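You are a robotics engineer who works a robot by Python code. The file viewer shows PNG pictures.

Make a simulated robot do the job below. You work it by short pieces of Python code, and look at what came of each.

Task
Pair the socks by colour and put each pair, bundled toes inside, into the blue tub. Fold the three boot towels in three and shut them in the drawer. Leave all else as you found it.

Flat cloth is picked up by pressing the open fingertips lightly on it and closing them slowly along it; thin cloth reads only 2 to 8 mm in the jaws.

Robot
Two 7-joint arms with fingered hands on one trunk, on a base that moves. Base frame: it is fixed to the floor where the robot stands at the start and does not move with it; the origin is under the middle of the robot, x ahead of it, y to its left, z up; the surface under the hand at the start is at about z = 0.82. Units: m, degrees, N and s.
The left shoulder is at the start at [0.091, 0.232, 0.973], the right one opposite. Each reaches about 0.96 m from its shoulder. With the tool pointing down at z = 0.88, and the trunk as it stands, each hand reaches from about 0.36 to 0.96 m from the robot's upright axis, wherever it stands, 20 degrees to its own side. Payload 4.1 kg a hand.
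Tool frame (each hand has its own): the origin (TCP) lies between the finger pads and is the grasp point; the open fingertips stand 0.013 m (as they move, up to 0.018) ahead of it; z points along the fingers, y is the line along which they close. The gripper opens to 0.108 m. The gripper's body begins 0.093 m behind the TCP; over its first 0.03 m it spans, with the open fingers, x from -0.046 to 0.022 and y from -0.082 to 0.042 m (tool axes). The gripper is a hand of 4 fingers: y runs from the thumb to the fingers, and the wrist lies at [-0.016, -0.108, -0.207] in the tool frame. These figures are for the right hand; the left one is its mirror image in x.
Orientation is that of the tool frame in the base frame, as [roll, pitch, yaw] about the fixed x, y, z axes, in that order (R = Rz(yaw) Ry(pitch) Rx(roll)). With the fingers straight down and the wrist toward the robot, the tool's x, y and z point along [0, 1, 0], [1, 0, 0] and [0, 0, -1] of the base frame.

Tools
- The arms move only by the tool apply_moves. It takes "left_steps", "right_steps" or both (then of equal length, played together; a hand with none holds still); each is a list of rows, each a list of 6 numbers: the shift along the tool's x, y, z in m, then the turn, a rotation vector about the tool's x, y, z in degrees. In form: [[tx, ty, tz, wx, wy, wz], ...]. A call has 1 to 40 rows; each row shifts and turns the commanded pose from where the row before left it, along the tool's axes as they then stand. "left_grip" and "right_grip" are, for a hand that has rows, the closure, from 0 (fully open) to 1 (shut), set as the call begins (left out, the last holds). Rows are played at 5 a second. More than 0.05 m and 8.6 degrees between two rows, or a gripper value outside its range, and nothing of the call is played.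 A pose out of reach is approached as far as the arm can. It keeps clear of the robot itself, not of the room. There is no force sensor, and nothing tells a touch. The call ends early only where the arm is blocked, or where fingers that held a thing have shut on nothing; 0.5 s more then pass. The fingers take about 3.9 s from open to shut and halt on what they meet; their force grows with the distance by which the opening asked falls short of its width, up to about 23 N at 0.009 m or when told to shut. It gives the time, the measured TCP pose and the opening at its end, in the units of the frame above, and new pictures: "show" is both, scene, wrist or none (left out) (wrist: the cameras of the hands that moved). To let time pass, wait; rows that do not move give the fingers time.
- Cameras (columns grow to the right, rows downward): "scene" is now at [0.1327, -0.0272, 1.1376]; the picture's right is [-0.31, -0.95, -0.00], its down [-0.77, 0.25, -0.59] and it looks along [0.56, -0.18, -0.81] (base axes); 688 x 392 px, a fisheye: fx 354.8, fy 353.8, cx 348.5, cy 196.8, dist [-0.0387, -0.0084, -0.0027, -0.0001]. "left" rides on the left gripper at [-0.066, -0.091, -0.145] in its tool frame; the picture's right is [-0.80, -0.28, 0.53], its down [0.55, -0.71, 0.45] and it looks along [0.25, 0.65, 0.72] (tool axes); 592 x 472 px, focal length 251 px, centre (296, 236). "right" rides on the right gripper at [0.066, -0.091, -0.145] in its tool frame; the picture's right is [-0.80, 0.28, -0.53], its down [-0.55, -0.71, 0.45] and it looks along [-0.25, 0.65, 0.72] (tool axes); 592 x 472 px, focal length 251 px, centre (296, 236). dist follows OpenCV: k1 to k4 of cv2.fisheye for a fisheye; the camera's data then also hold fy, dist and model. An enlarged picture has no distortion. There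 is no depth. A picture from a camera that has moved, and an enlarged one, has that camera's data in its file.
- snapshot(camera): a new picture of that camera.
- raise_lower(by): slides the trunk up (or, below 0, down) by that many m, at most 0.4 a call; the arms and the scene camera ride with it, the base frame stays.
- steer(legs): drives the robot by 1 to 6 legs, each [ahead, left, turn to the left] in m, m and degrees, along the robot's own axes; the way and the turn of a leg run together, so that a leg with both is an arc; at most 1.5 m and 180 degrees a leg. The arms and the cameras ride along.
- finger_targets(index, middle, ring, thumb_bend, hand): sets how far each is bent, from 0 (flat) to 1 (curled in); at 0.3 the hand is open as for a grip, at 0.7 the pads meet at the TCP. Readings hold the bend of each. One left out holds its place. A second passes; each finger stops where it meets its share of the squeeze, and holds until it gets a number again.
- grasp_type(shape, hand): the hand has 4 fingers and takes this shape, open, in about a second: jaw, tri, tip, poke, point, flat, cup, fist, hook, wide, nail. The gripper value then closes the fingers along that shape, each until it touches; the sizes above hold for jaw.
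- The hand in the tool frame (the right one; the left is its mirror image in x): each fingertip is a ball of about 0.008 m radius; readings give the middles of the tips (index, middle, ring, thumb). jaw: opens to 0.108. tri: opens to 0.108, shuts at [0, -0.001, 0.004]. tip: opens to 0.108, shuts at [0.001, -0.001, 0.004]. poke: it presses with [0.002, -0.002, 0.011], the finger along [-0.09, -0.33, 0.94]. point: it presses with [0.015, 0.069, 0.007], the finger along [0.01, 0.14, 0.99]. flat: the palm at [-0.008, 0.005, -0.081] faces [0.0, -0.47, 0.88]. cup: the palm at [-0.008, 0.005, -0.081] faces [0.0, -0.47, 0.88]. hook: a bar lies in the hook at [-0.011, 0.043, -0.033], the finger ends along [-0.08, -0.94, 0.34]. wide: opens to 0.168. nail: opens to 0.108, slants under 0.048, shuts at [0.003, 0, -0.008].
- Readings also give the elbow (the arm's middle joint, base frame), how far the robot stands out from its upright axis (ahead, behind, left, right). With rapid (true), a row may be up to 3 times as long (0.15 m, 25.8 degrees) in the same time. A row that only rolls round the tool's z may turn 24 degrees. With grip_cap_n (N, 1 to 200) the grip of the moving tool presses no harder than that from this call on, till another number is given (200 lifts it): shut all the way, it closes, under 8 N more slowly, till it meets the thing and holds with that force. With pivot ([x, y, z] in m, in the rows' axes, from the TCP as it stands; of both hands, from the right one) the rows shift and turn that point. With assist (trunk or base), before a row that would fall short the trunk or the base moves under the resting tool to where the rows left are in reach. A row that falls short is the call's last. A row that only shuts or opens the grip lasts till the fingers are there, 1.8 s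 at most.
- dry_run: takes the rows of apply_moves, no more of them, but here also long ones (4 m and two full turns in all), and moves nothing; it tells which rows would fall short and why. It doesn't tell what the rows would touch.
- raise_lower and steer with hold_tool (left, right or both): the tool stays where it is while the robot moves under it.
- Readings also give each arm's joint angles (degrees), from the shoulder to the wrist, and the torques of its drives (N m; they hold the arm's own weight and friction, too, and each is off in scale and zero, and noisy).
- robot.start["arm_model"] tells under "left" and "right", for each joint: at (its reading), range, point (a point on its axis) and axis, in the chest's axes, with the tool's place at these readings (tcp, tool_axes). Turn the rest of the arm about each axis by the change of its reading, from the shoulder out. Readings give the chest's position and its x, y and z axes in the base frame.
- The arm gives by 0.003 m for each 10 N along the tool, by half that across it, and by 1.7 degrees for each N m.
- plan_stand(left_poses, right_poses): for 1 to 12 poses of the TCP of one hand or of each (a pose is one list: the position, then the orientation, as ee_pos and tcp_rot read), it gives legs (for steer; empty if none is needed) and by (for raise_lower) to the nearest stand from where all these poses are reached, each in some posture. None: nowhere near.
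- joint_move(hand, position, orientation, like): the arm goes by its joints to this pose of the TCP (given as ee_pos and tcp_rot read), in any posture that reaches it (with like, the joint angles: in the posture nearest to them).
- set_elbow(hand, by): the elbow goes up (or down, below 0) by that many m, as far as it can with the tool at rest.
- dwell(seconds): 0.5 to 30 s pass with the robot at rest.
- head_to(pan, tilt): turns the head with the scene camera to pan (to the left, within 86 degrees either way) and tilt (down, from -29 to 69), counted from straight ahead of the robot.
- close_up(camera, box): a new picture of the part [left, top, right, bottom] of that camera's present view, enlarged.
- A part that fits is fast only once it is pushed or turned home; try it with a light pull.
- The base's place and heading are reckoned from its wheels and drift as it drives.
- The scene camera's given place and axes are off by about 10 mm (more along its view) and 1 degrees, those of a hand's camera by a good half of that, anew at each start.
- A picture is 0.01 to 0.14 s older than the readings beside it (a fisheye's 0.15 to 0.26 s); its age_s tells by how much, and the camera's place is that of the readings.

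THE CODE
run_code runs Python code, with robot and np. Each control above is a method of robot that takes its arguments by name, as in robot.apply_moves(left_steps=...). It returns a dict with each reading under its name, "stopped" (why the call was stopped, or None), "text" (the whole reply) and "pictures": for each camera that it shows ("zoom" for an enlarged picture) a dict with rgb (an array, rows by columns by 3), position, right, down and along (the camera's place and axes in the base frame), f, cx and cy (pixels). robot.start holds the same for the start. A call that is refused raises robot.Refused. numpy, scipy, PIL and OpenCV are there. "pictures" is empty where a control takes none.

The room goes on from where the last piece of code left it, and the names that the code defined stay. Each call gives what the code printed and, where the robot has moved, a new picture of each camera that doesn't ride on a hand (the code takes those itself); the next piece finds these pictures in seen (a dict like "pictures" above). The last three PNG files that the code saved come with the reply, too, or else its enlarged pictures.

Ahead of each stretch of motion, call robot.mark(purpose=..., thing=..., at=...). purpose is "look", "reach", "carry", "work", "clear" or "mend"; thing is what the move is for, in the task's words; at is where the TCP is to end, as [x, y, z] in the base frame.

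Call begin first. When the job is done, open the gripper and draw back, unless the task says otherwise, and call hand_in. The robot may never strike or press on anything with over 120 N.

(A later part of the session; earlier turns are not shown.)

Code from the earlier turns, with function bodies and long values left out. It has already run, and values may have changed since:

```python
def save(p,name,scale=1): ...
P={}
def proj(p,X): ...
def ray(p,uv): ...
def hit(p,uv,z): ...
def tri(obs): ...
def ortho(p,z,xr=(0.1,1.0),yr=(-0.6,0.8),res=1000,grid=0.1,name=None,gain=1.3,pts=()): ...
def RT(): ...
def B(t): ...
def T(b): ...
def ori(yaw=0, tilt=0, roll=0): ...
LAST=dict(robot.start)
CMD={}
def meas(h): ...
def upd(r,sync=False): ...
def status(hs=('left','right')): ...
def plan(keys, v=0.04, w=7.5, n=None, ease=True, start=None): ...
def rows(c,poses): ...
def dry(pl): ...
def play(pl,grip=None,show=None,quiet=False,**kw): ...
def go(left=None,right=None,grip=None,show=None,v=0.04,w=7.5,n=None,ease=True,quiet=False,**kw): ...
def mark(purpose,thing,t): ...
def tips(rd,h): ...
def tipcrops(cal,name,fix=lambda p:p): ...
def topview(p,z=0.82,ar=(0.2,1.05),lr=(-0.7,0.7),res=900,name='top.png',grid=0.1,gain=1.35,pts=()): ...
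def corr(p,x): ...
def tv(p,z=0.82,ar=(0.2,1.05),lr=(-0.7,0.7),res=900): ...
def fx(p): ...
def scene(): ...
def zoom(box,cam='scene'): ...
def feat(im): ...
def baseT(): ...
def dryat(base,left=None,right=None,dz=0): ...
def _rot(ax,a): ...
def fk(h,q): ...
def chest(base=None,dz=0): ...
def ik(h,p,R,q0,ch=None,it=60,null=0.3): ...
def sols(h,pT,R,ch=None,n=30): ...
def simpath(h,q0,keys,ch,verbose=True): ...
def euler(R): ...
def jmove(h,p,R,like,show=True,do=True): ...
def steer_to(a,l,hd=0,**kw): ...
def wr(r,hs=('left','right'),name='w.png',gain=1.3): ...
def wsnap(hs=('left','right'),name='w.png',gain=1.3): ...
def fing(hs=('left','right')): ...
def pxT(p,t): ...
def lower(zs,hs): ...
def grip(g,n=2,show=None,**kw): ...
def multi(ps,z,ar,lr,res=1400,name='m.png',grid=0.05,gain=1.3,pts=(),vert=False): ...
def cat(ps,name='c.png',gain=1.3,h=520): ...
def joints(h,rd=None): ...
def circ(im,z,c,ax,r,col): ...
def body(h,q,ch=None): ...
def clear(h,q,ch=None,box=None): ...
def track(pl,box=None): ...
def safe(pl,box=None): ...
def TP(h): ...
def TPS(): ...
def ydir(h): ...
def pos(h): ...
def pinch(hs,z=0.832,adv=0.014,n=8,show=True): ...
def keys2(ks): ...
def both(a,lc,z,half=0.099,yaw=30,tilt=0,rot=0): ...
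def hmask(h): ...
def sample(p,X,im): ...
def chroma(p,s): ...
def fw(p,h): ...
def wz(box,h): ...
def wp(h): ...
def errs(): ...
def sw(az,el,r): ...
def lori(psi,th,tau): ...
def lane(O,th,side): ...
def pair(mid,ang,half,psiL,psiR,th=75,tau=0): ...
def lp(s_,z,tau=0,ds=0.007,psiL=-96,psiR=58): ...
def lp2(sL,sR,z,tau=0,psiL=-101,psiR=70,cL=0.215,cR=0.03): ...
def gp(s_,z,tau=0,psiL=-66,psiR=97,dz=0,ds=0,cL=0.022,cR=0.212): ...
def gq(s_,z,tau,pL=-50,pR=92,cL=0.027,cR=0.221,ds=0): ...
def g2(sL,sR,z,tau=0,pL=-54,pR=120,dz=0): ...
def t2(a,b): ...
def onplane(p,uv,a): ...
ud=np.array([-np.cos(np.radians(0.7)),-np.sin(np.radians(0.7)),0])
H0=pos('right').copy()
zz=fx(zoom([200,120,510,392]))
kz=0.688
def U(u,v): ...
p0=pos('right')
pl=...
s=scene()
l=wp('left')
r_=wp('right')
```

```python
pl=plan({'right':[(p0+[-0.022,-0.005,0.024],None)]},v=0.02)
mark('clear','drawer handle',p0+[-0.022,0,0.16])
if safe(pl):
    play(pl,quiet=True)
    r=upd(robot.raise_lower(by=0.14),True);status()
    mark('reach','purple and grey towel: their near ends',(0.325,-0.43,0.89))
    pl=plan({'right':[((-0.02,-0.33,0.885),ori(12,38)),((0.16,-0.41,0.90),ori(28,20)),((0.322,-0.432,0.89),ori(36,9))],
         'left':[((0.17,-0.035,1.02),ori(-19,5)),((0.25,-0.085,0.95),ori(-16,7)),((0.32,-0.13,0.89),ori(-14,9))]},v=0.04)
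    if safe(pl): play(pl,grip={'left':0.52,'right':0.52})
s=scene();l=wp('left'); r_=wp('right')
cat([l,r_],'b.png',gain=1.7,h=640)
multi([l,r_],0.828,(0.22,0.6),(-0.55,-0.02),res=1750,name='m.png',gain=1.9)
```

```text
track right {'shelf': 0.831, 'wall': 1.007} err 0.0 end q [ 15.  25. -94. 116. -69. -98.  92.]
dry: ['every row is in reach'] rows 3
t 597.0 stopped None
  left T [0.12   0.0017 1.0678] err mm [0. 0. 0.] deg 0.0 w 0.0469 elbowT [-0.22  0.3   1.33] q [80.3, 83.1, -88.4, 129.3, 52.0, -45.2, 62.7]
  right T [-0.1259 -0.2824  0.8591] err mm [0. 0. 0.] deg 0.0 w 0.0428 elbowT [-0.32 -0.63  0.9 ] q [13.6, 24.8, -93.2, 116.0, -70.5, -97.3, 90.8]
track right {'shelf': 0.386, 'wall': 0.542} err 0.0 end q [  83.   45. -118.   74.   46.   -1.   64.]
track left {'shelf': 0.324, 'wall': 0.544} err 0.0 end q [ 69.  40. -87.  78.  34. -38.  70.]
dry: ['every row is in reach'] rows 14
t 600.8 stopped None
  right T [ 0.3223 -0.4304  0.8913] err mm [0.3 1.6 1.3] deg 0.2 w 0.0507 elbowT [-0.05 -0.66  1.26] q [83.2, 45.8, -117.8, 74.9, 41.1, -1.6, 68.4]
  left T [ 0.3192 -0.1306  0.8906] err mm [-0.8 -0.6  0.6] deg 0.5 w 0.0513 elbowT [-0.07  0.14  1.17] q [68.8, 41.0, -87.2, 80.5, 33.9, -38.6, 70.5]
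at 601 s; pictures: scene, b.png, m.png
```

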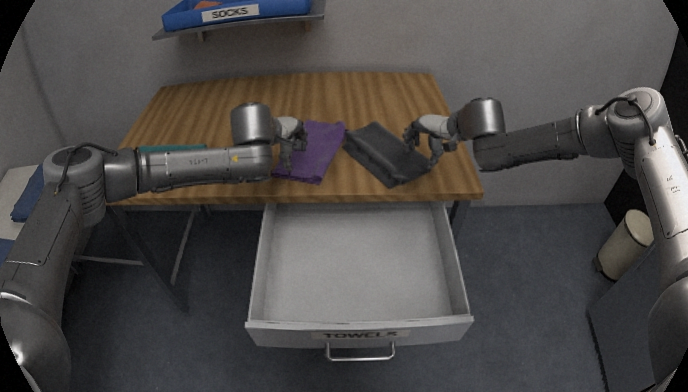

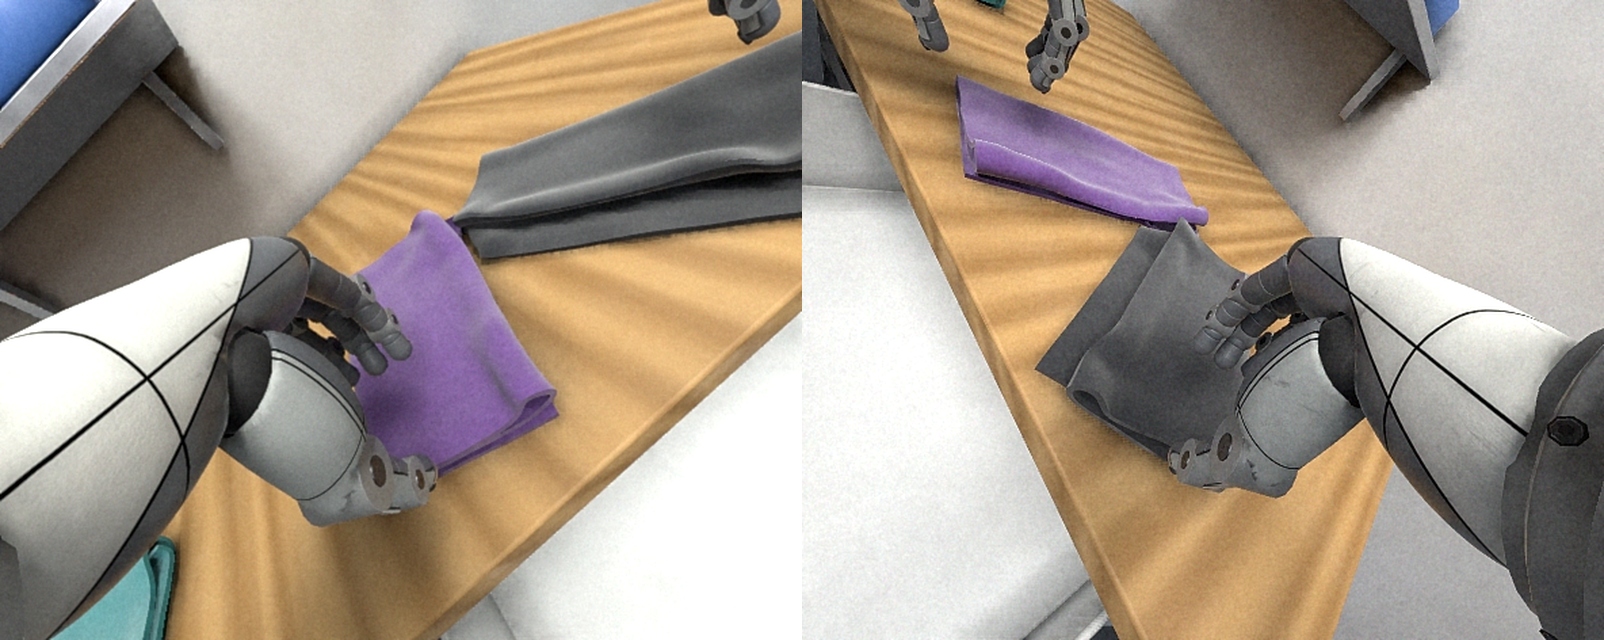

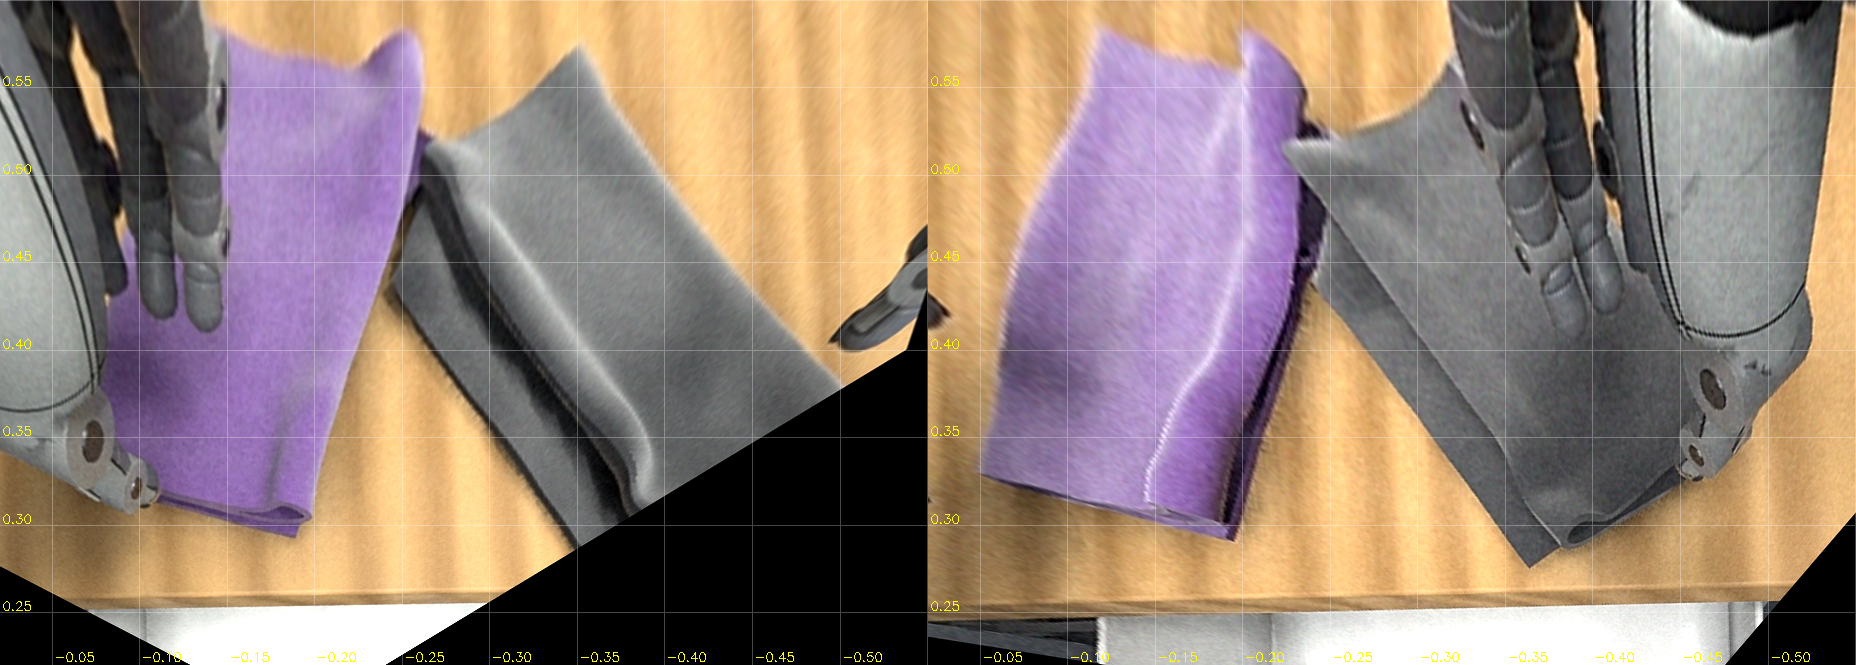

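```python
r=upd(robot.set_elbow(hand='right',by=-0.16));status(('right',))
mark('reach','purple and grey towel: pinch their near ends',(0.329,-0.412,0.834))
pl=plan({'left':[((0.3285,-0.128,0.865),ori(-14,7)),((0.3285,-0.128,0.85),ori(-14,7))],'right':[((0.328,-0.413,0.865),ori(34,7)),((0.328,-0.413,0.85),ori(34,7))]},v=0.018)
if safe(pl):
    play(pl,quiet=True)
    pinch(['left','right'],z=0.834,adv=0.014)
l=wz([200,180,480,420],'left'); r_=wz([130,180,410,420],'right')
cat([l,r_],'b.png',gain=1.9,h=700)
```

```text
t 602.8 stopped None
  right T [ 0.3216 -0.4302  0.8901] err mm [-0.4  1.8  0.1] deg 0.2 w 0.0507 elbowT [-0.1  -0.67  1.09] q [52.4, 39.2, -51.1, 77.2, 58.8, -43.6, 7.2]
track left {'shelf': 0.322, 'wall': 0.534} err 0.0 end q [ 68.  36. -89.  72.  37. -35.  68.]
track right {'shelf': 0.376, 'wall': 0.535} err 0.0 end q [ 53.  34. -53.  69.  56. -42.   8.]
dry: ['every row is in reach'] rows 4
left press err [-0.8 -0.3  3.1]
right press err [0.  2.2 3.3]
t 607.6 stopped None
  left T [ 0.3424 -0.1315  0.839 ] err mm [ 0.4 -0.2  5. ] deg 0.3 w 0.0068 elbowT [-0.06  0.09  1.15] q [68.0, 33.9, -90.6, 66.6, 37.9, -31.5, 67.2]
  right T [ 0.3405 -0.4029  0.8396] err mm [0.9 2.3 5.6] deg 0.5 w 0.0078 elbowT [-0.08 -0.62  1.08] q [53.9, 30.9, -53.5, 64.6, 56.5, -40.0, 6.0]
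  left w 0.0068 bend [0.64, 0.64, 0.7, 0.67] tipz [0.8354 0.8354 0.8389 0.8322] tool [[-0.01, 0.0129, 0.0053], [0.0094, 0.0139, 0.0054], [0.0277, 0.0074, 0.001], [-0.0004, -0.017, 0.0047]]
  right w 0.0078 bend [0.65, 0.65, 0.7, 0.66] tipz [0.8361 0.8357 0.8401 0.833 ] tool [[0.0093, 0.0127, 0.0052], [-0.0086, 0.0131, 0.0056], [-0.0272, 0.0072, 0.0005], [-0.0017, -0.0177, 0.0044]]
at 608 s; pictures: scene, b.png
```

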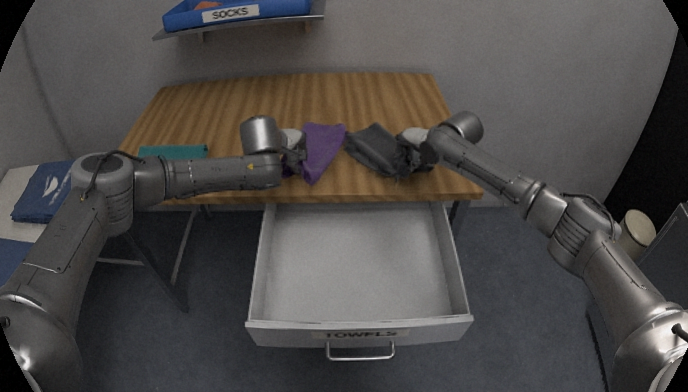

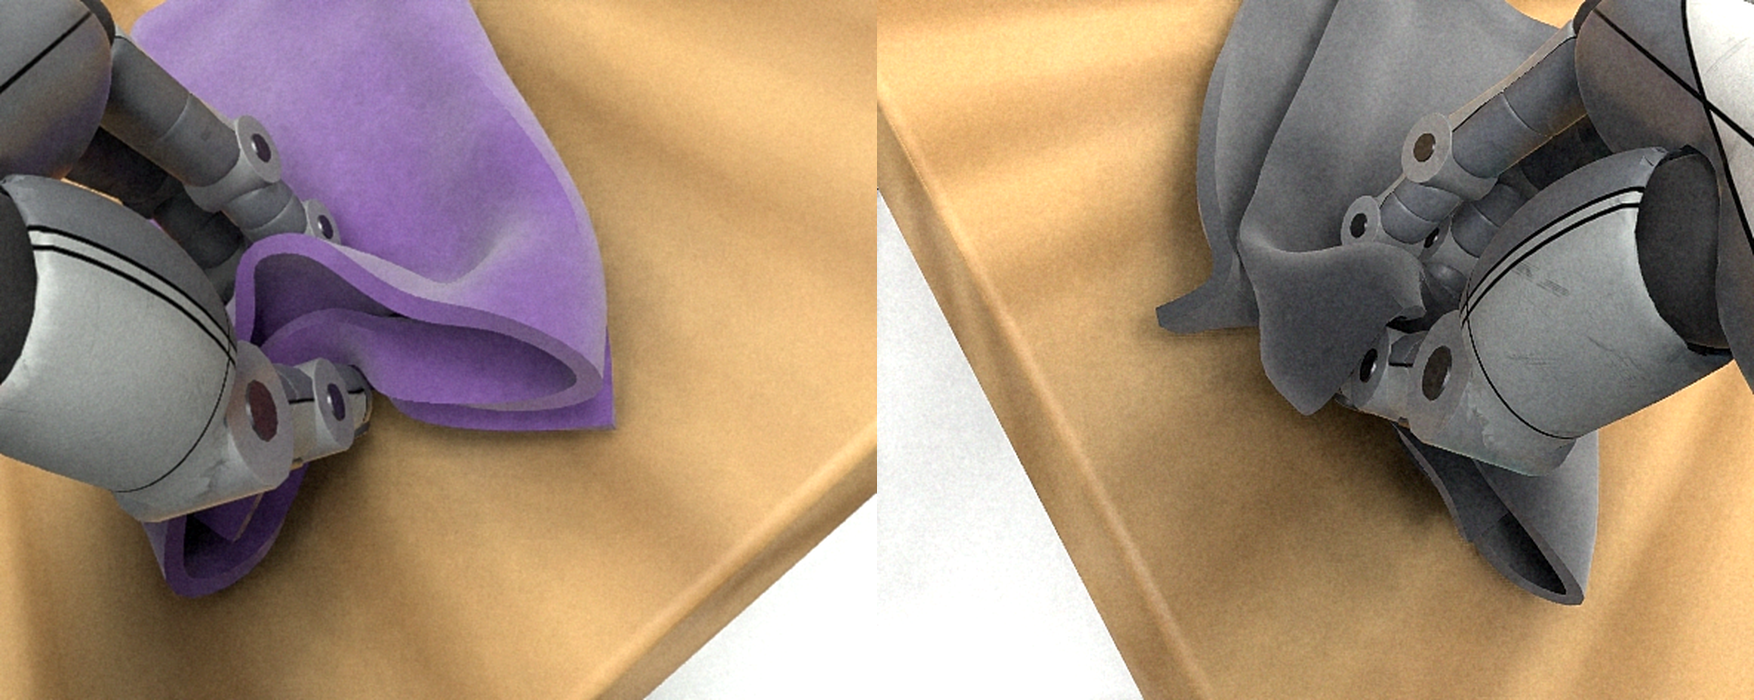

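```python
import inspect
print(CMD)
print(pos('left'),pos('right'))
s=scene(); 
cat([s],'s.png')
cat([wp('left'),wp('right')],'w.png')
```

```text
{'left': (array([ 0.366, -0.018,  0.834]), array([[-0.0732,  0.9899,  0.1215],
       [ 0.9973,  0.0727,  0.0089],
       [ 0.    ,  0.1219, -0.9925]])), 'right': (array([ 0.4492, -0.2788,  0.834 ]), array([[-0.7902,  0.6083,  0.0747],
       [ 0.6129,  0.7843,  0.0963],
       [ 0.    ,  0.1219, -0.9925]]))}
[ 0.3421 -0.1314  0.834 ] [ 0.3396 -0.4052  0.834 ]
at 608 s; pictures: s.png, w.png
```

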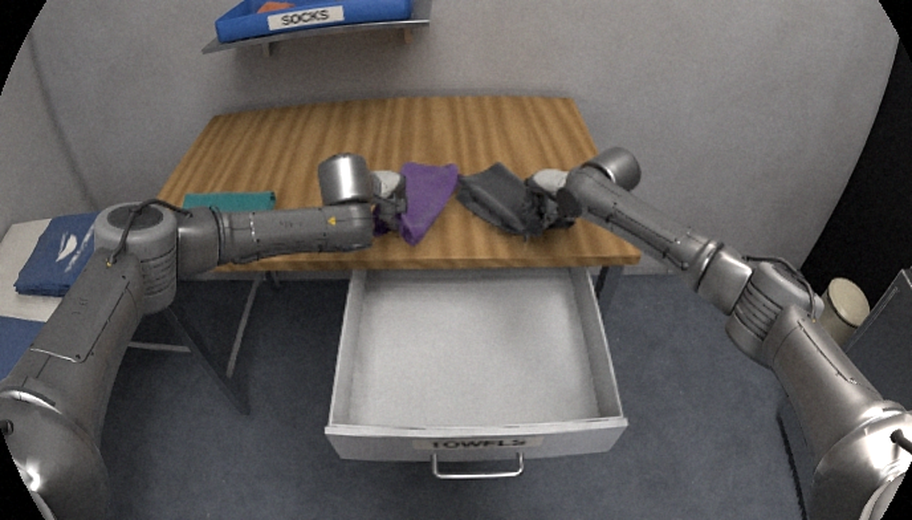

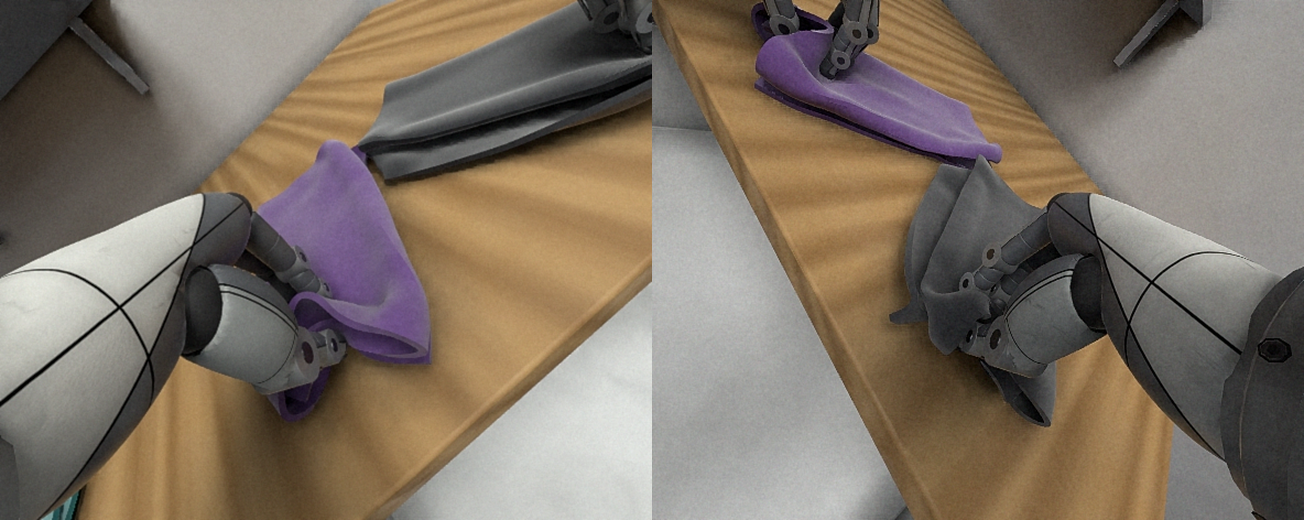

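```python
mark('carry','purple and grey towels',[0.045,-0.165,0.70])
pl=plan({'left':[([0.330,-0.138,0.858],ori(-13,7))],'right':[([0.325,-0.404,0.858],ori(32,7))]},v=0.012)
print(safe(pl))
r=play(pl)
errs()
P['l1']=wp('left');P['r1']=wp('right')
cat([P['l1'],P['r1']],'w.png')
cat([fx(zoom([250,100,460,220]))],'z.png',h=600)
```

```text
track left {'shelf': 0.326, 'wall': 0.523} err 0.0 end q [ 69.  35. -89.  71.  37. -36.  69.]
track right {'shelf': 0.378, 'wall': 0.526} err 0.0 end q [ 52.  33. -53.  71.  51. -44.  13.]
dry: ['every row is in reach'] rows 4
True
t 609.8 stopped None
  left T [ 0.3292 -0.1386  0.8581] err mm [-0.8 -0.6  0.1] deg 0.3 w 0.0037 elbowT [-0.06  0.11  1.16] q [68.6, 36.4, -89.2, 73.3, 36.4, -36.4, 69.7]
  right T [ 0.3254 -0.4024  0.8592] err mm [0.4 1.6 1.2] deg 0.5 w 0.0 elbowT [-0.09 -0.64  1.07] q [51.9, 33.6, -52.2, 72.9, 50.5, -44.1, 14.0]
at 610 s; pictures: scene, w.png, z.png
```

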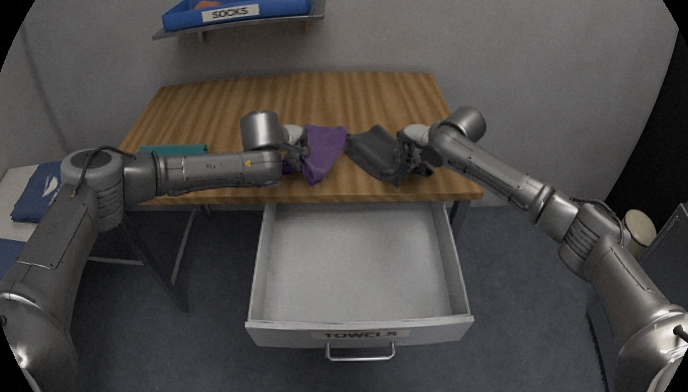

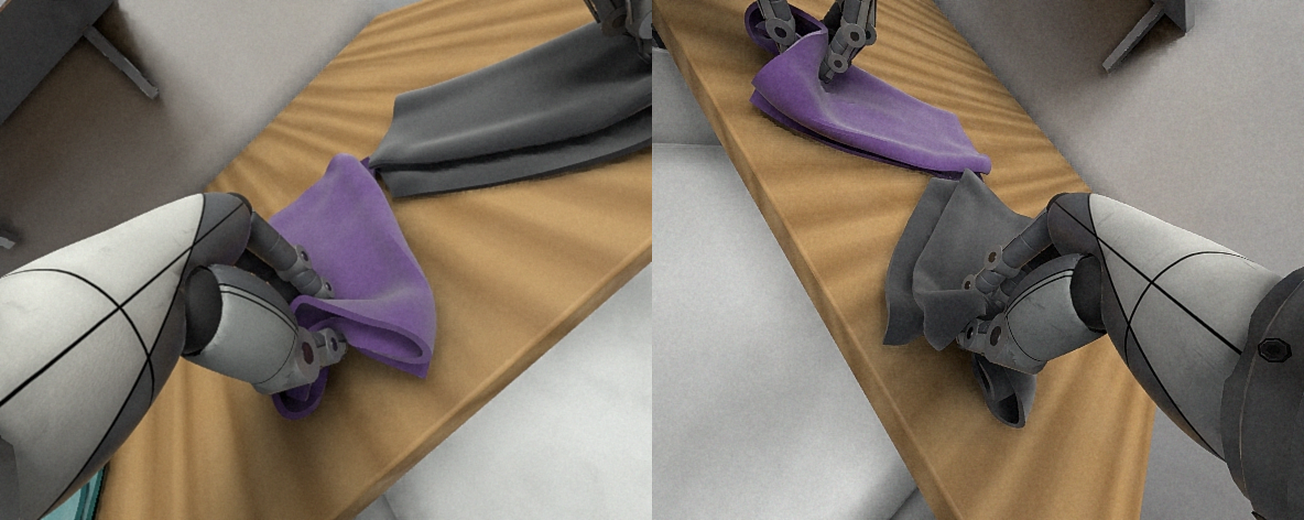

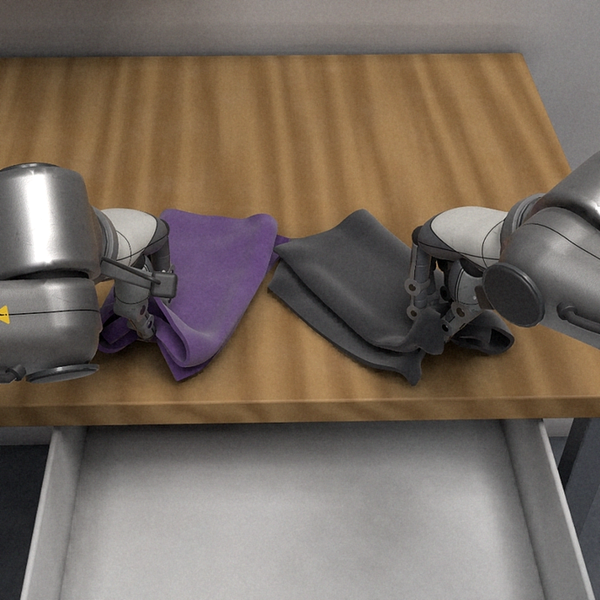

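```python
a=wz([220,230,420,400],'left'); b=wz([180,220,380,400],'right'); c=wz([60,-0,230,130],'right')
cat([a,b],'w.png',gain=1.8,h=620)
cat([c,wz([330,0,592,200],'left')],'w2.png',gain=1.8,h=560)
cat([fx(zoom([275,120,355,190])),fx(zoom([360,120,440,190]))],'z.png',gain=1.8,h=600)
print(fing(['left','right']))
```

```text
left w 0.0037 bend [0.68, 0.68, 0.71, 0.68] tipz [0.8559 0.8554 0.8585 0.8538] tool [[-0.0064, 0.0102, 0.0035], [0.0102, 0.0104, 0.004], [0.0285, 0.0051, 0.0002], [0.0, -0.0128, 0.0028]]
  right w 0.0 bend [0.69, 0.69, 0.71, 0.68] tipz [0.8546 0.8569 0.8574 0.8535] tool [[0.0123, 0.0051, 0.0053], [-0.009, 0.0091, 0.0035], [-0.0266, 0.0034, 0.0023], [-0.0013, -0.0115, 0.0043]]
None
at 610 s; pictures: w.png, w2.png, z.png
```

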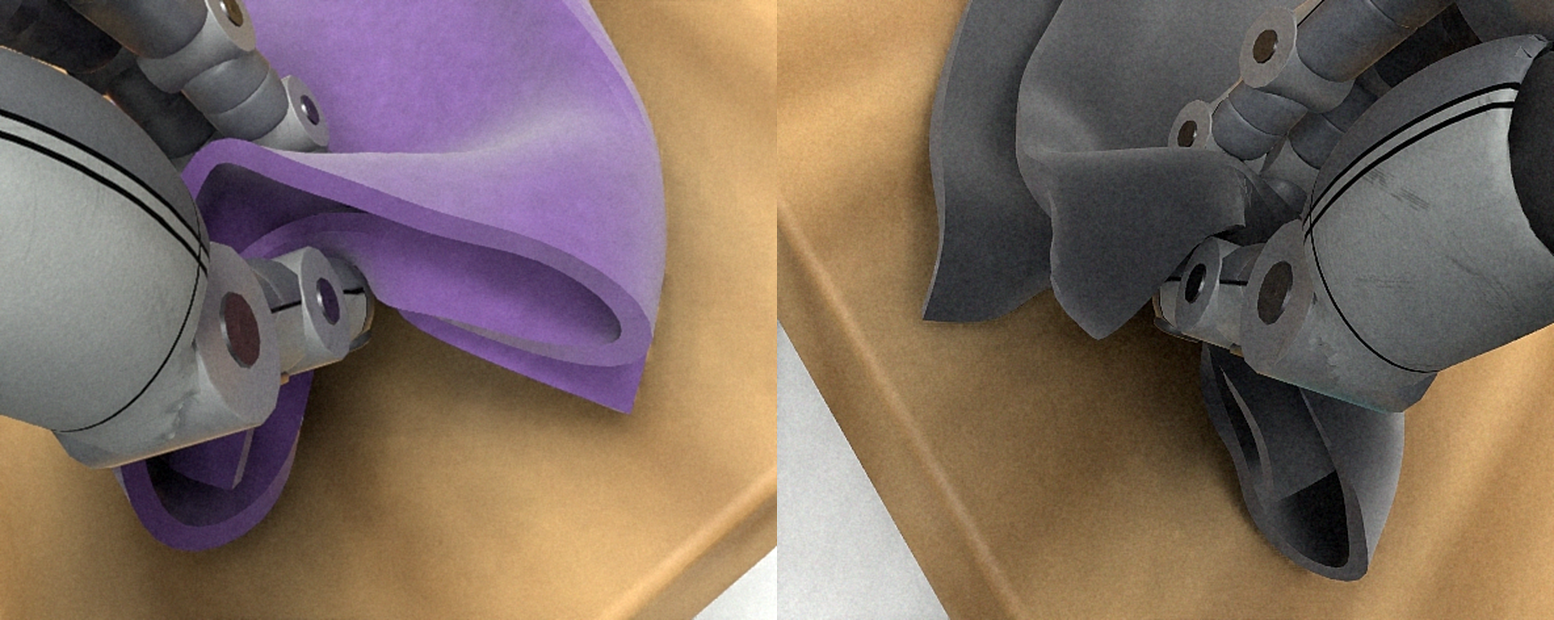

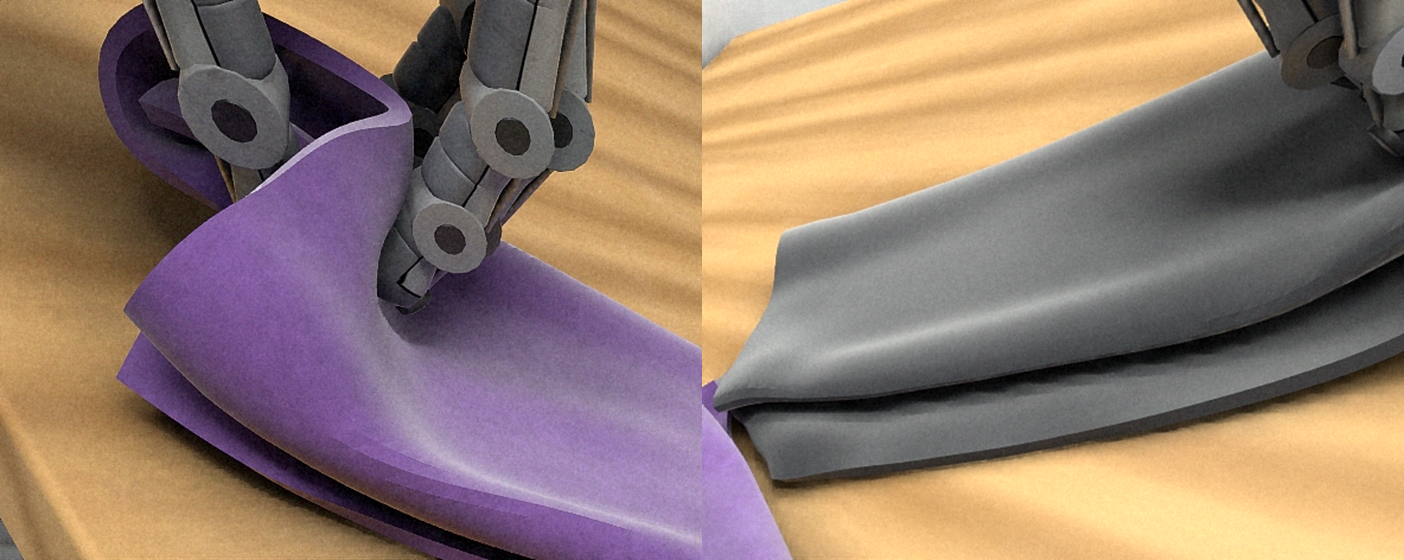

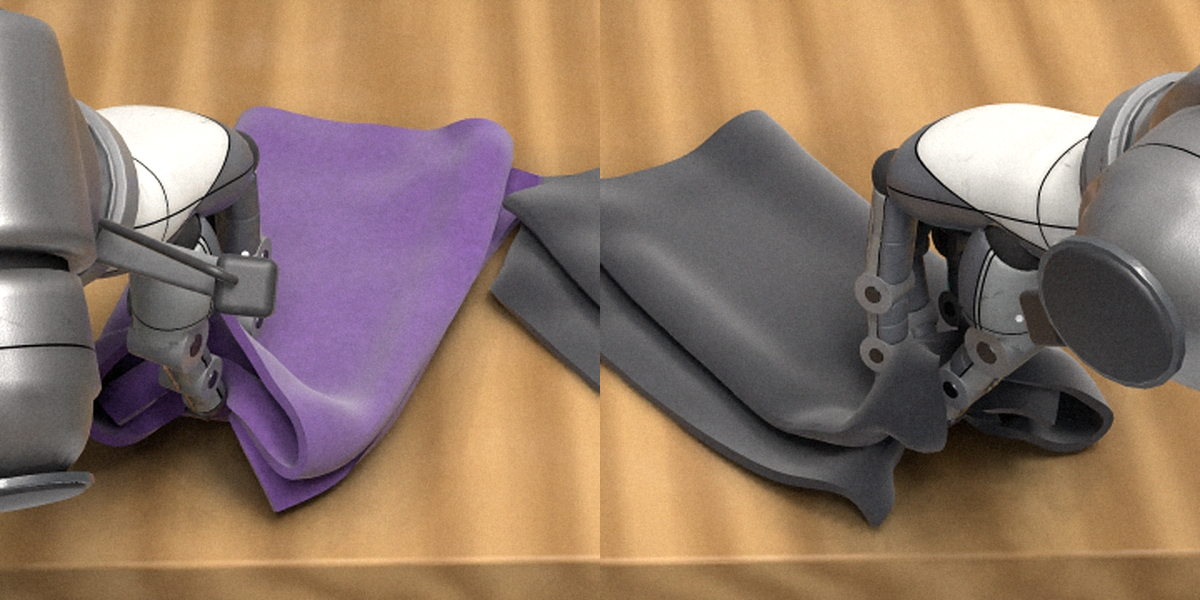

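```python
pl=plan({'left':[([0.275,-0.152,0.858],ori(-11.5,7)),([0.20,-0.160,0.845],ori(-10.5,7)),([0.135,-0.162,0.795],ori(-10.5,5))],
         'right':[([0.264,-0.397,0.858],ori(28,7)),([0.186,-0.390,0.845],ori(25,7)),([0.121,-0.390,0.795],ori(24,5))]},v=0.022)
ok=safe(pl)
if ok:
    r=play(pl)
    errs()
    P['l2']=wp('left');P['r2']=wp('right')
    cat([P['l2'],P['r2']],'w.png')
    cat([fx(zoom([240,130,470,330]))],'z.png',h=700)
```

```text
track left {'shelf': 0.335, 'wall': 0.543} err 0.0 end q [ 53.  43. -88. 105.  11. -59.  89.]
track right {'shelf': 0.387, 'wall': 0.549} err 0.0 end q [ 26.  38. -52. 108.  16. -59.  43.]
dry: ['every row is in reach'] rows 12
t 612.8 stopped None
  left T [ 0.1337 -0.1621  0.7959] err mm [-1.3 -0.1  0.9] deg 0.2 w 0.0037 elbowT [-0.12  0.18  1.09] q [53.7, 43.5, -89.2, 105.4, 10.8, -59.1, 90.6]
  right T [ 0.12   -0.3886  0.7962] err mm [-1.   1.4  1.2] deg 0.5 w 0.0 elbowT [-0.23 -0.7   0.97] q [25.9, 37.7, -51.4, 108.8, 16.2, -59.2, 42.5]
at 613 s; pictures: scene, w.png, z.png
```

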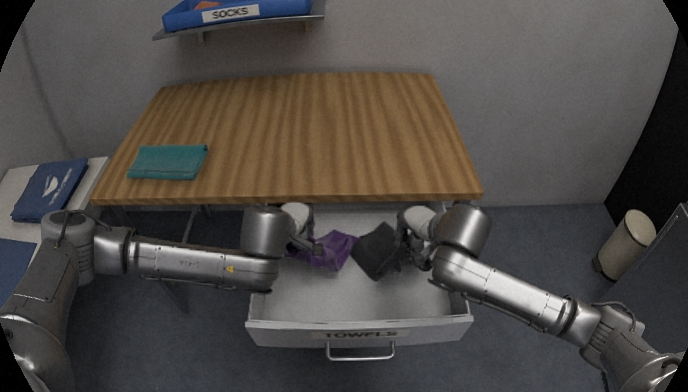

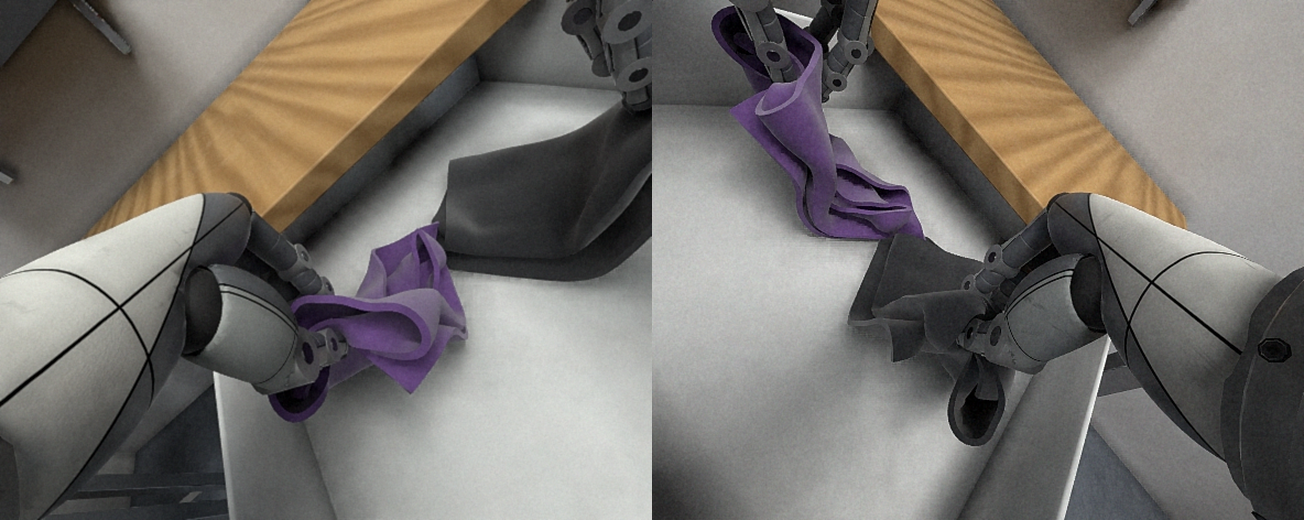

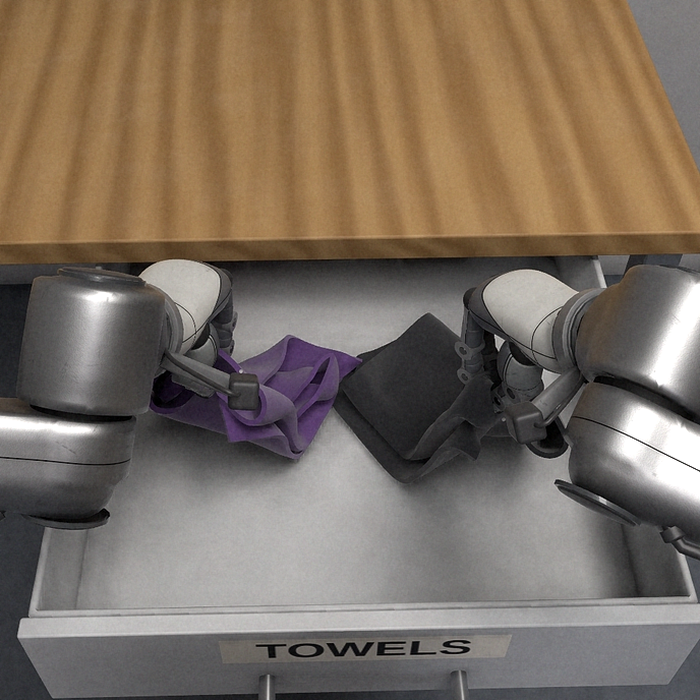

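```python
a=wz([260,170,460,370],'left'); b=wz([50,0,300,250],'right')
cat([a,b],'w.png',gain=1.8,h=760)
cat([wz([380,70,592,282],'left'),wz([160,190,380,410],'right')],'w2.png',gain=2.0,h=700)
P['z2']=fx(zoom([285,210,425,295]))
cat([P['z2']],'z.png',gain=1.6,h=800)
```

```text
at 613 s; pictures: w.png, w2.png, z.png
```

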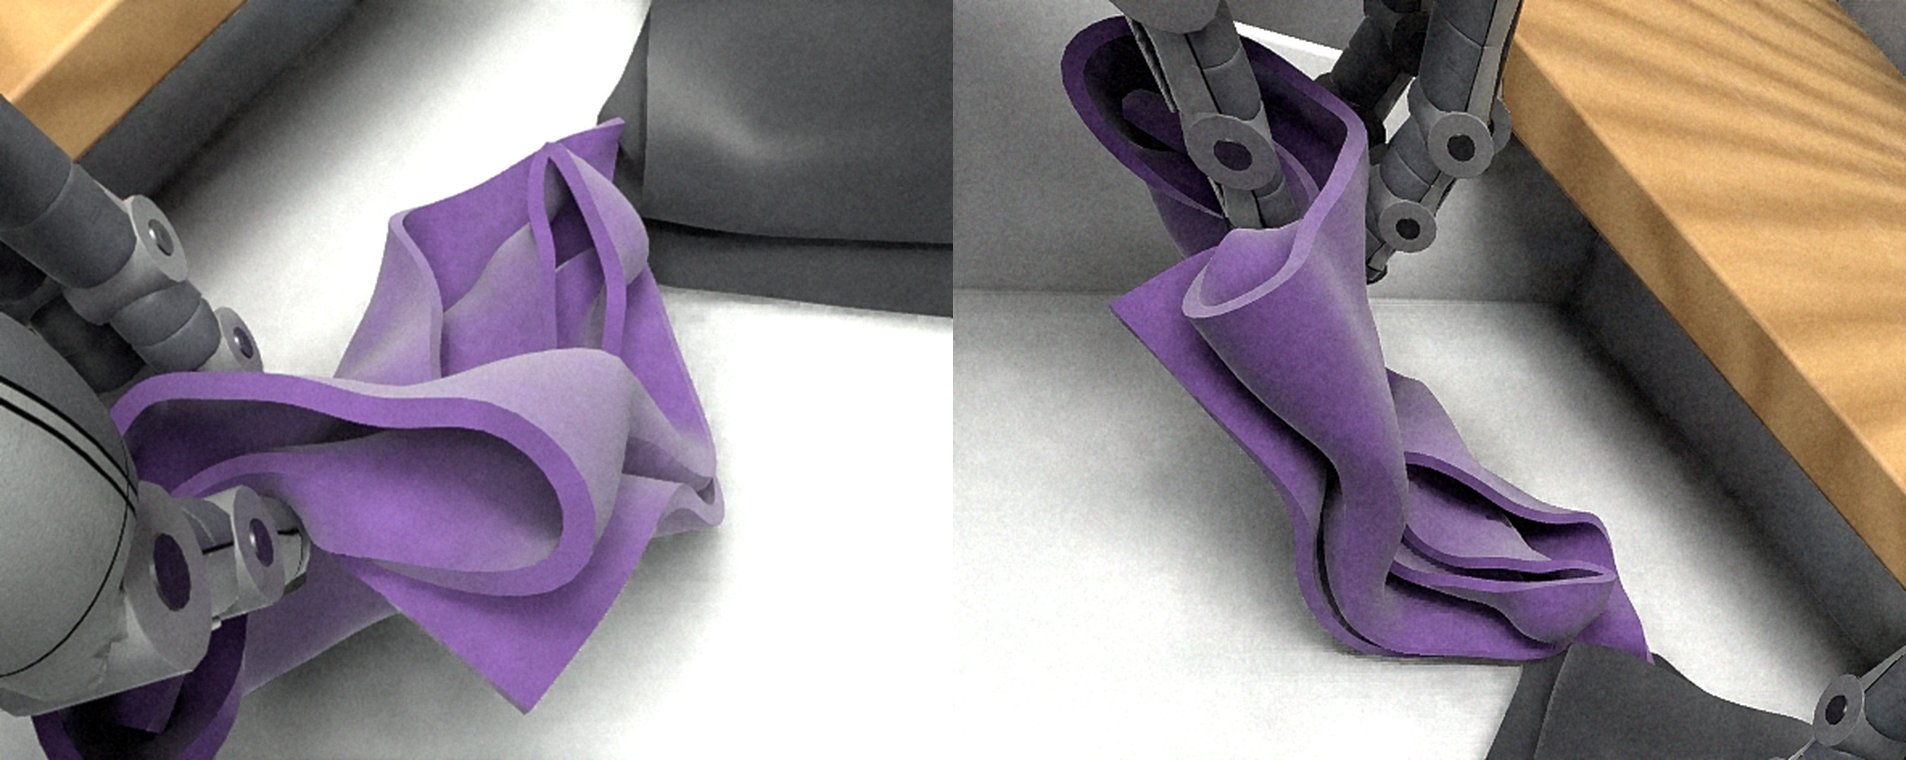

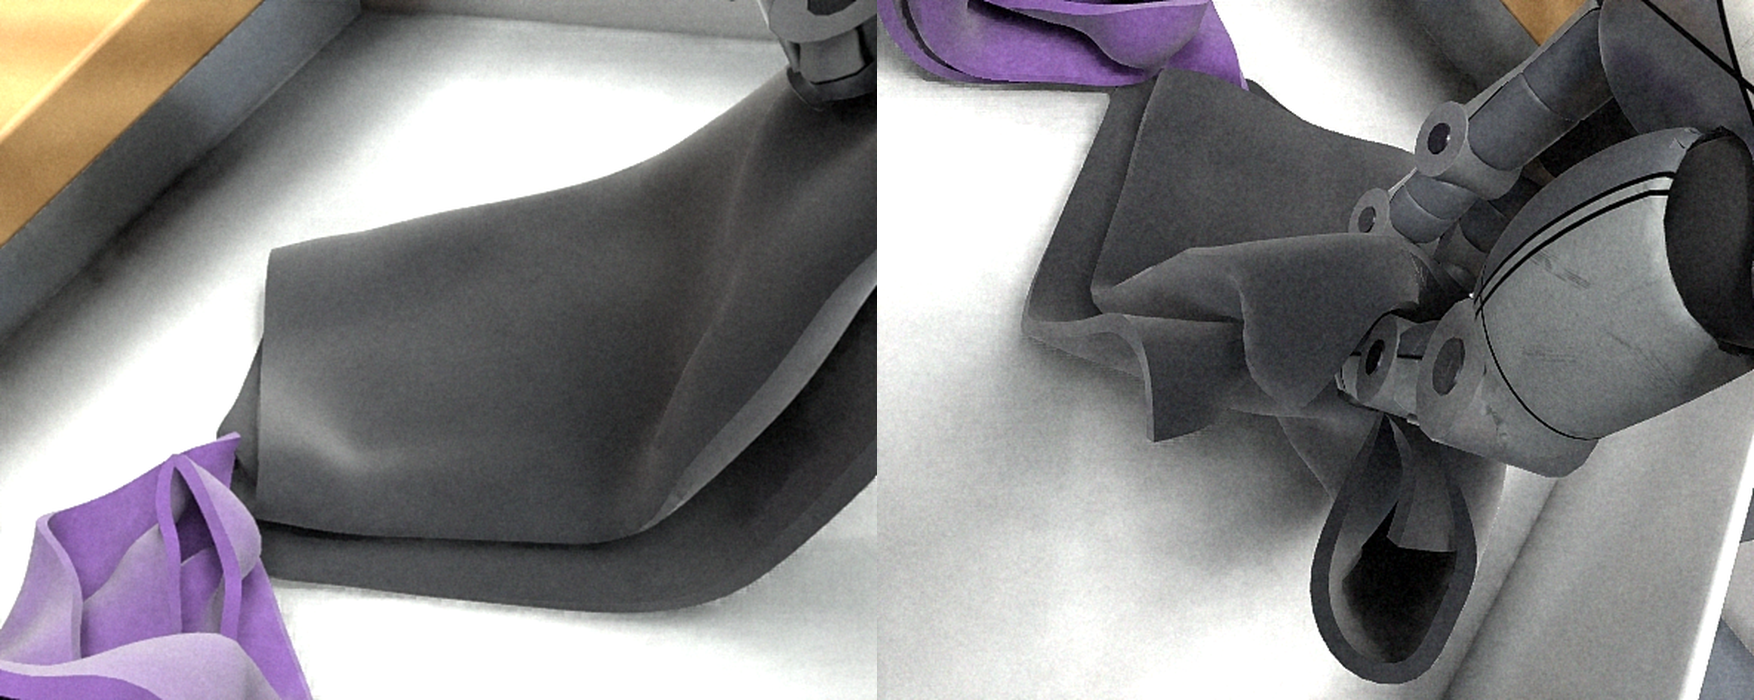

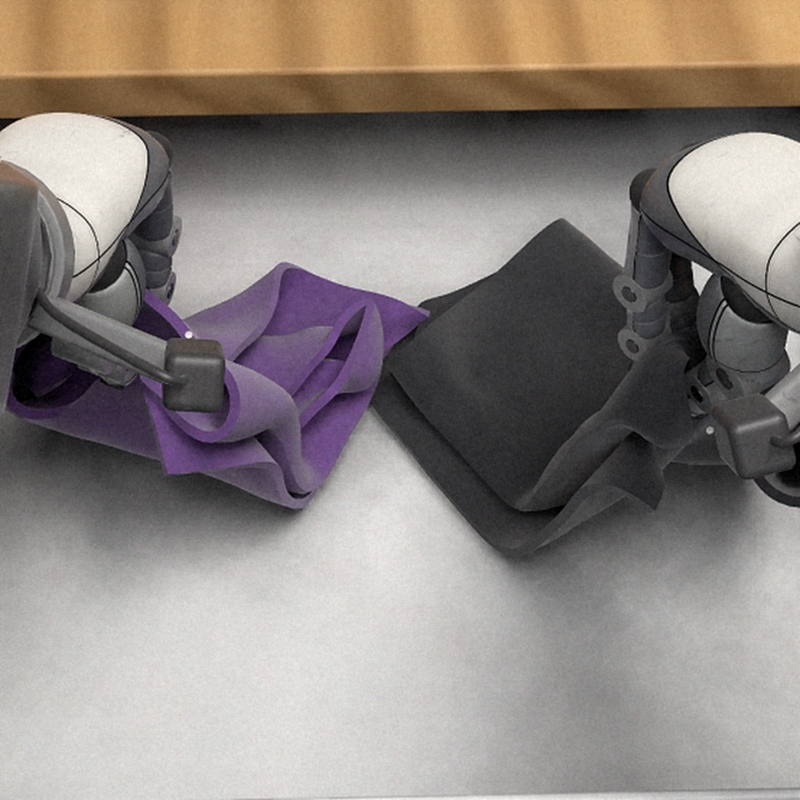

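```python
a=wz([375,185,435,245],'left'); b=wz([205,190,265,250],'right'); c=fx(zoom([340,228,372,260]))
cat([a,b,c],'w.png',gain=1.8,h=620)
```

```text
at 613 s; pictures: none, as the robot has not moved
```

```python
cat([a,b,c],'link1.png',gain=1.8,h=620)
import os; print(os.getcwd(), os.path.getsize('link1.png'))
```

```text
/workdir/runs/start0 1837791
at 613 s; pictures: none, as the robot has not moved
```

View /workdir/runs/start0/link1.png

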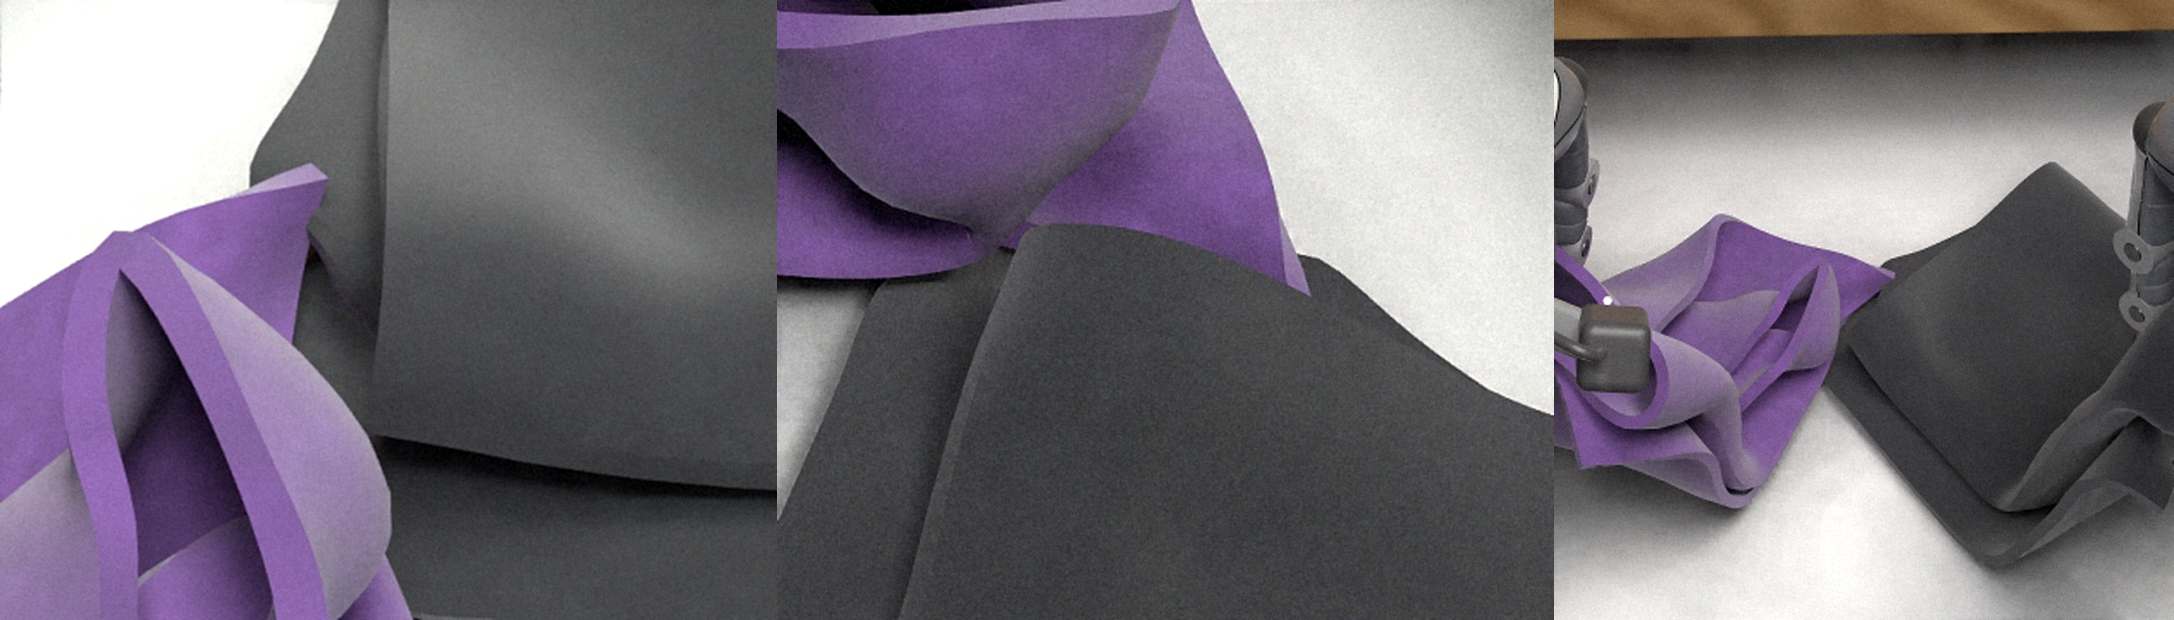

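```python
def uvz(p,x,y,x0,H=620):
    s=p['rgb'].shape[0]/H
    return ((x-x0)*s,y*s)
print(a['rgb'].shape,b['rgb'].shape,c['rgb'].shape)
X=tri([(a,uvz(a,322,178,0)),(b,uvz(b,1310,294,777)),(c,uvz(c,1894,274,1554))]); print('purple tip',X)
try: print(T(X[0]))
except Exception as e: print(T(X))
z2=P['z2']
for nm,uv in {'grey far corner':(562,222),'grey bend near':(515,557),'grey bottom far-left':(372,405),'purple farleft':(285,265),'purple bend':(300,508),'tip':(430,315)}.items():
    s=z2['rgb'].shape[0]/800
    print(nm,T(hit(z2,(uv[0]*s,uv[1]*s),0.685)))
multi([z2,P['l2'],P['r2']],0.682,(-0.06,0.38),(-0.52,-0.04),res=1300,name='m3.png')
```

```text
(472, 592, 3) (472, 592, 3) (688, 688, 3)
purple tip (array([ 0.2981, -0.209 ,  0.7004]), [array([-5.1, -2.8]), array([-9.3,  2.1]), array([ 2.3, -1.9])])
[ 0.2179 -0.2916  0.7004]
grey far corner [ 0.2848 -0.36    0.685 ]
grey bend near [ 0.0963 -0.3258  0.685 ]
grey bottom far-left [ 0.1753 -0.2638  0.685 ]
purple farleft [ 0.2576 -0.2212  0.685 ]
purple bend [ 0.1208 -0.2315  0.685 ]
tip [ 0.227 -0.292  0.685]
at 613 s; pictures: m3.png
```

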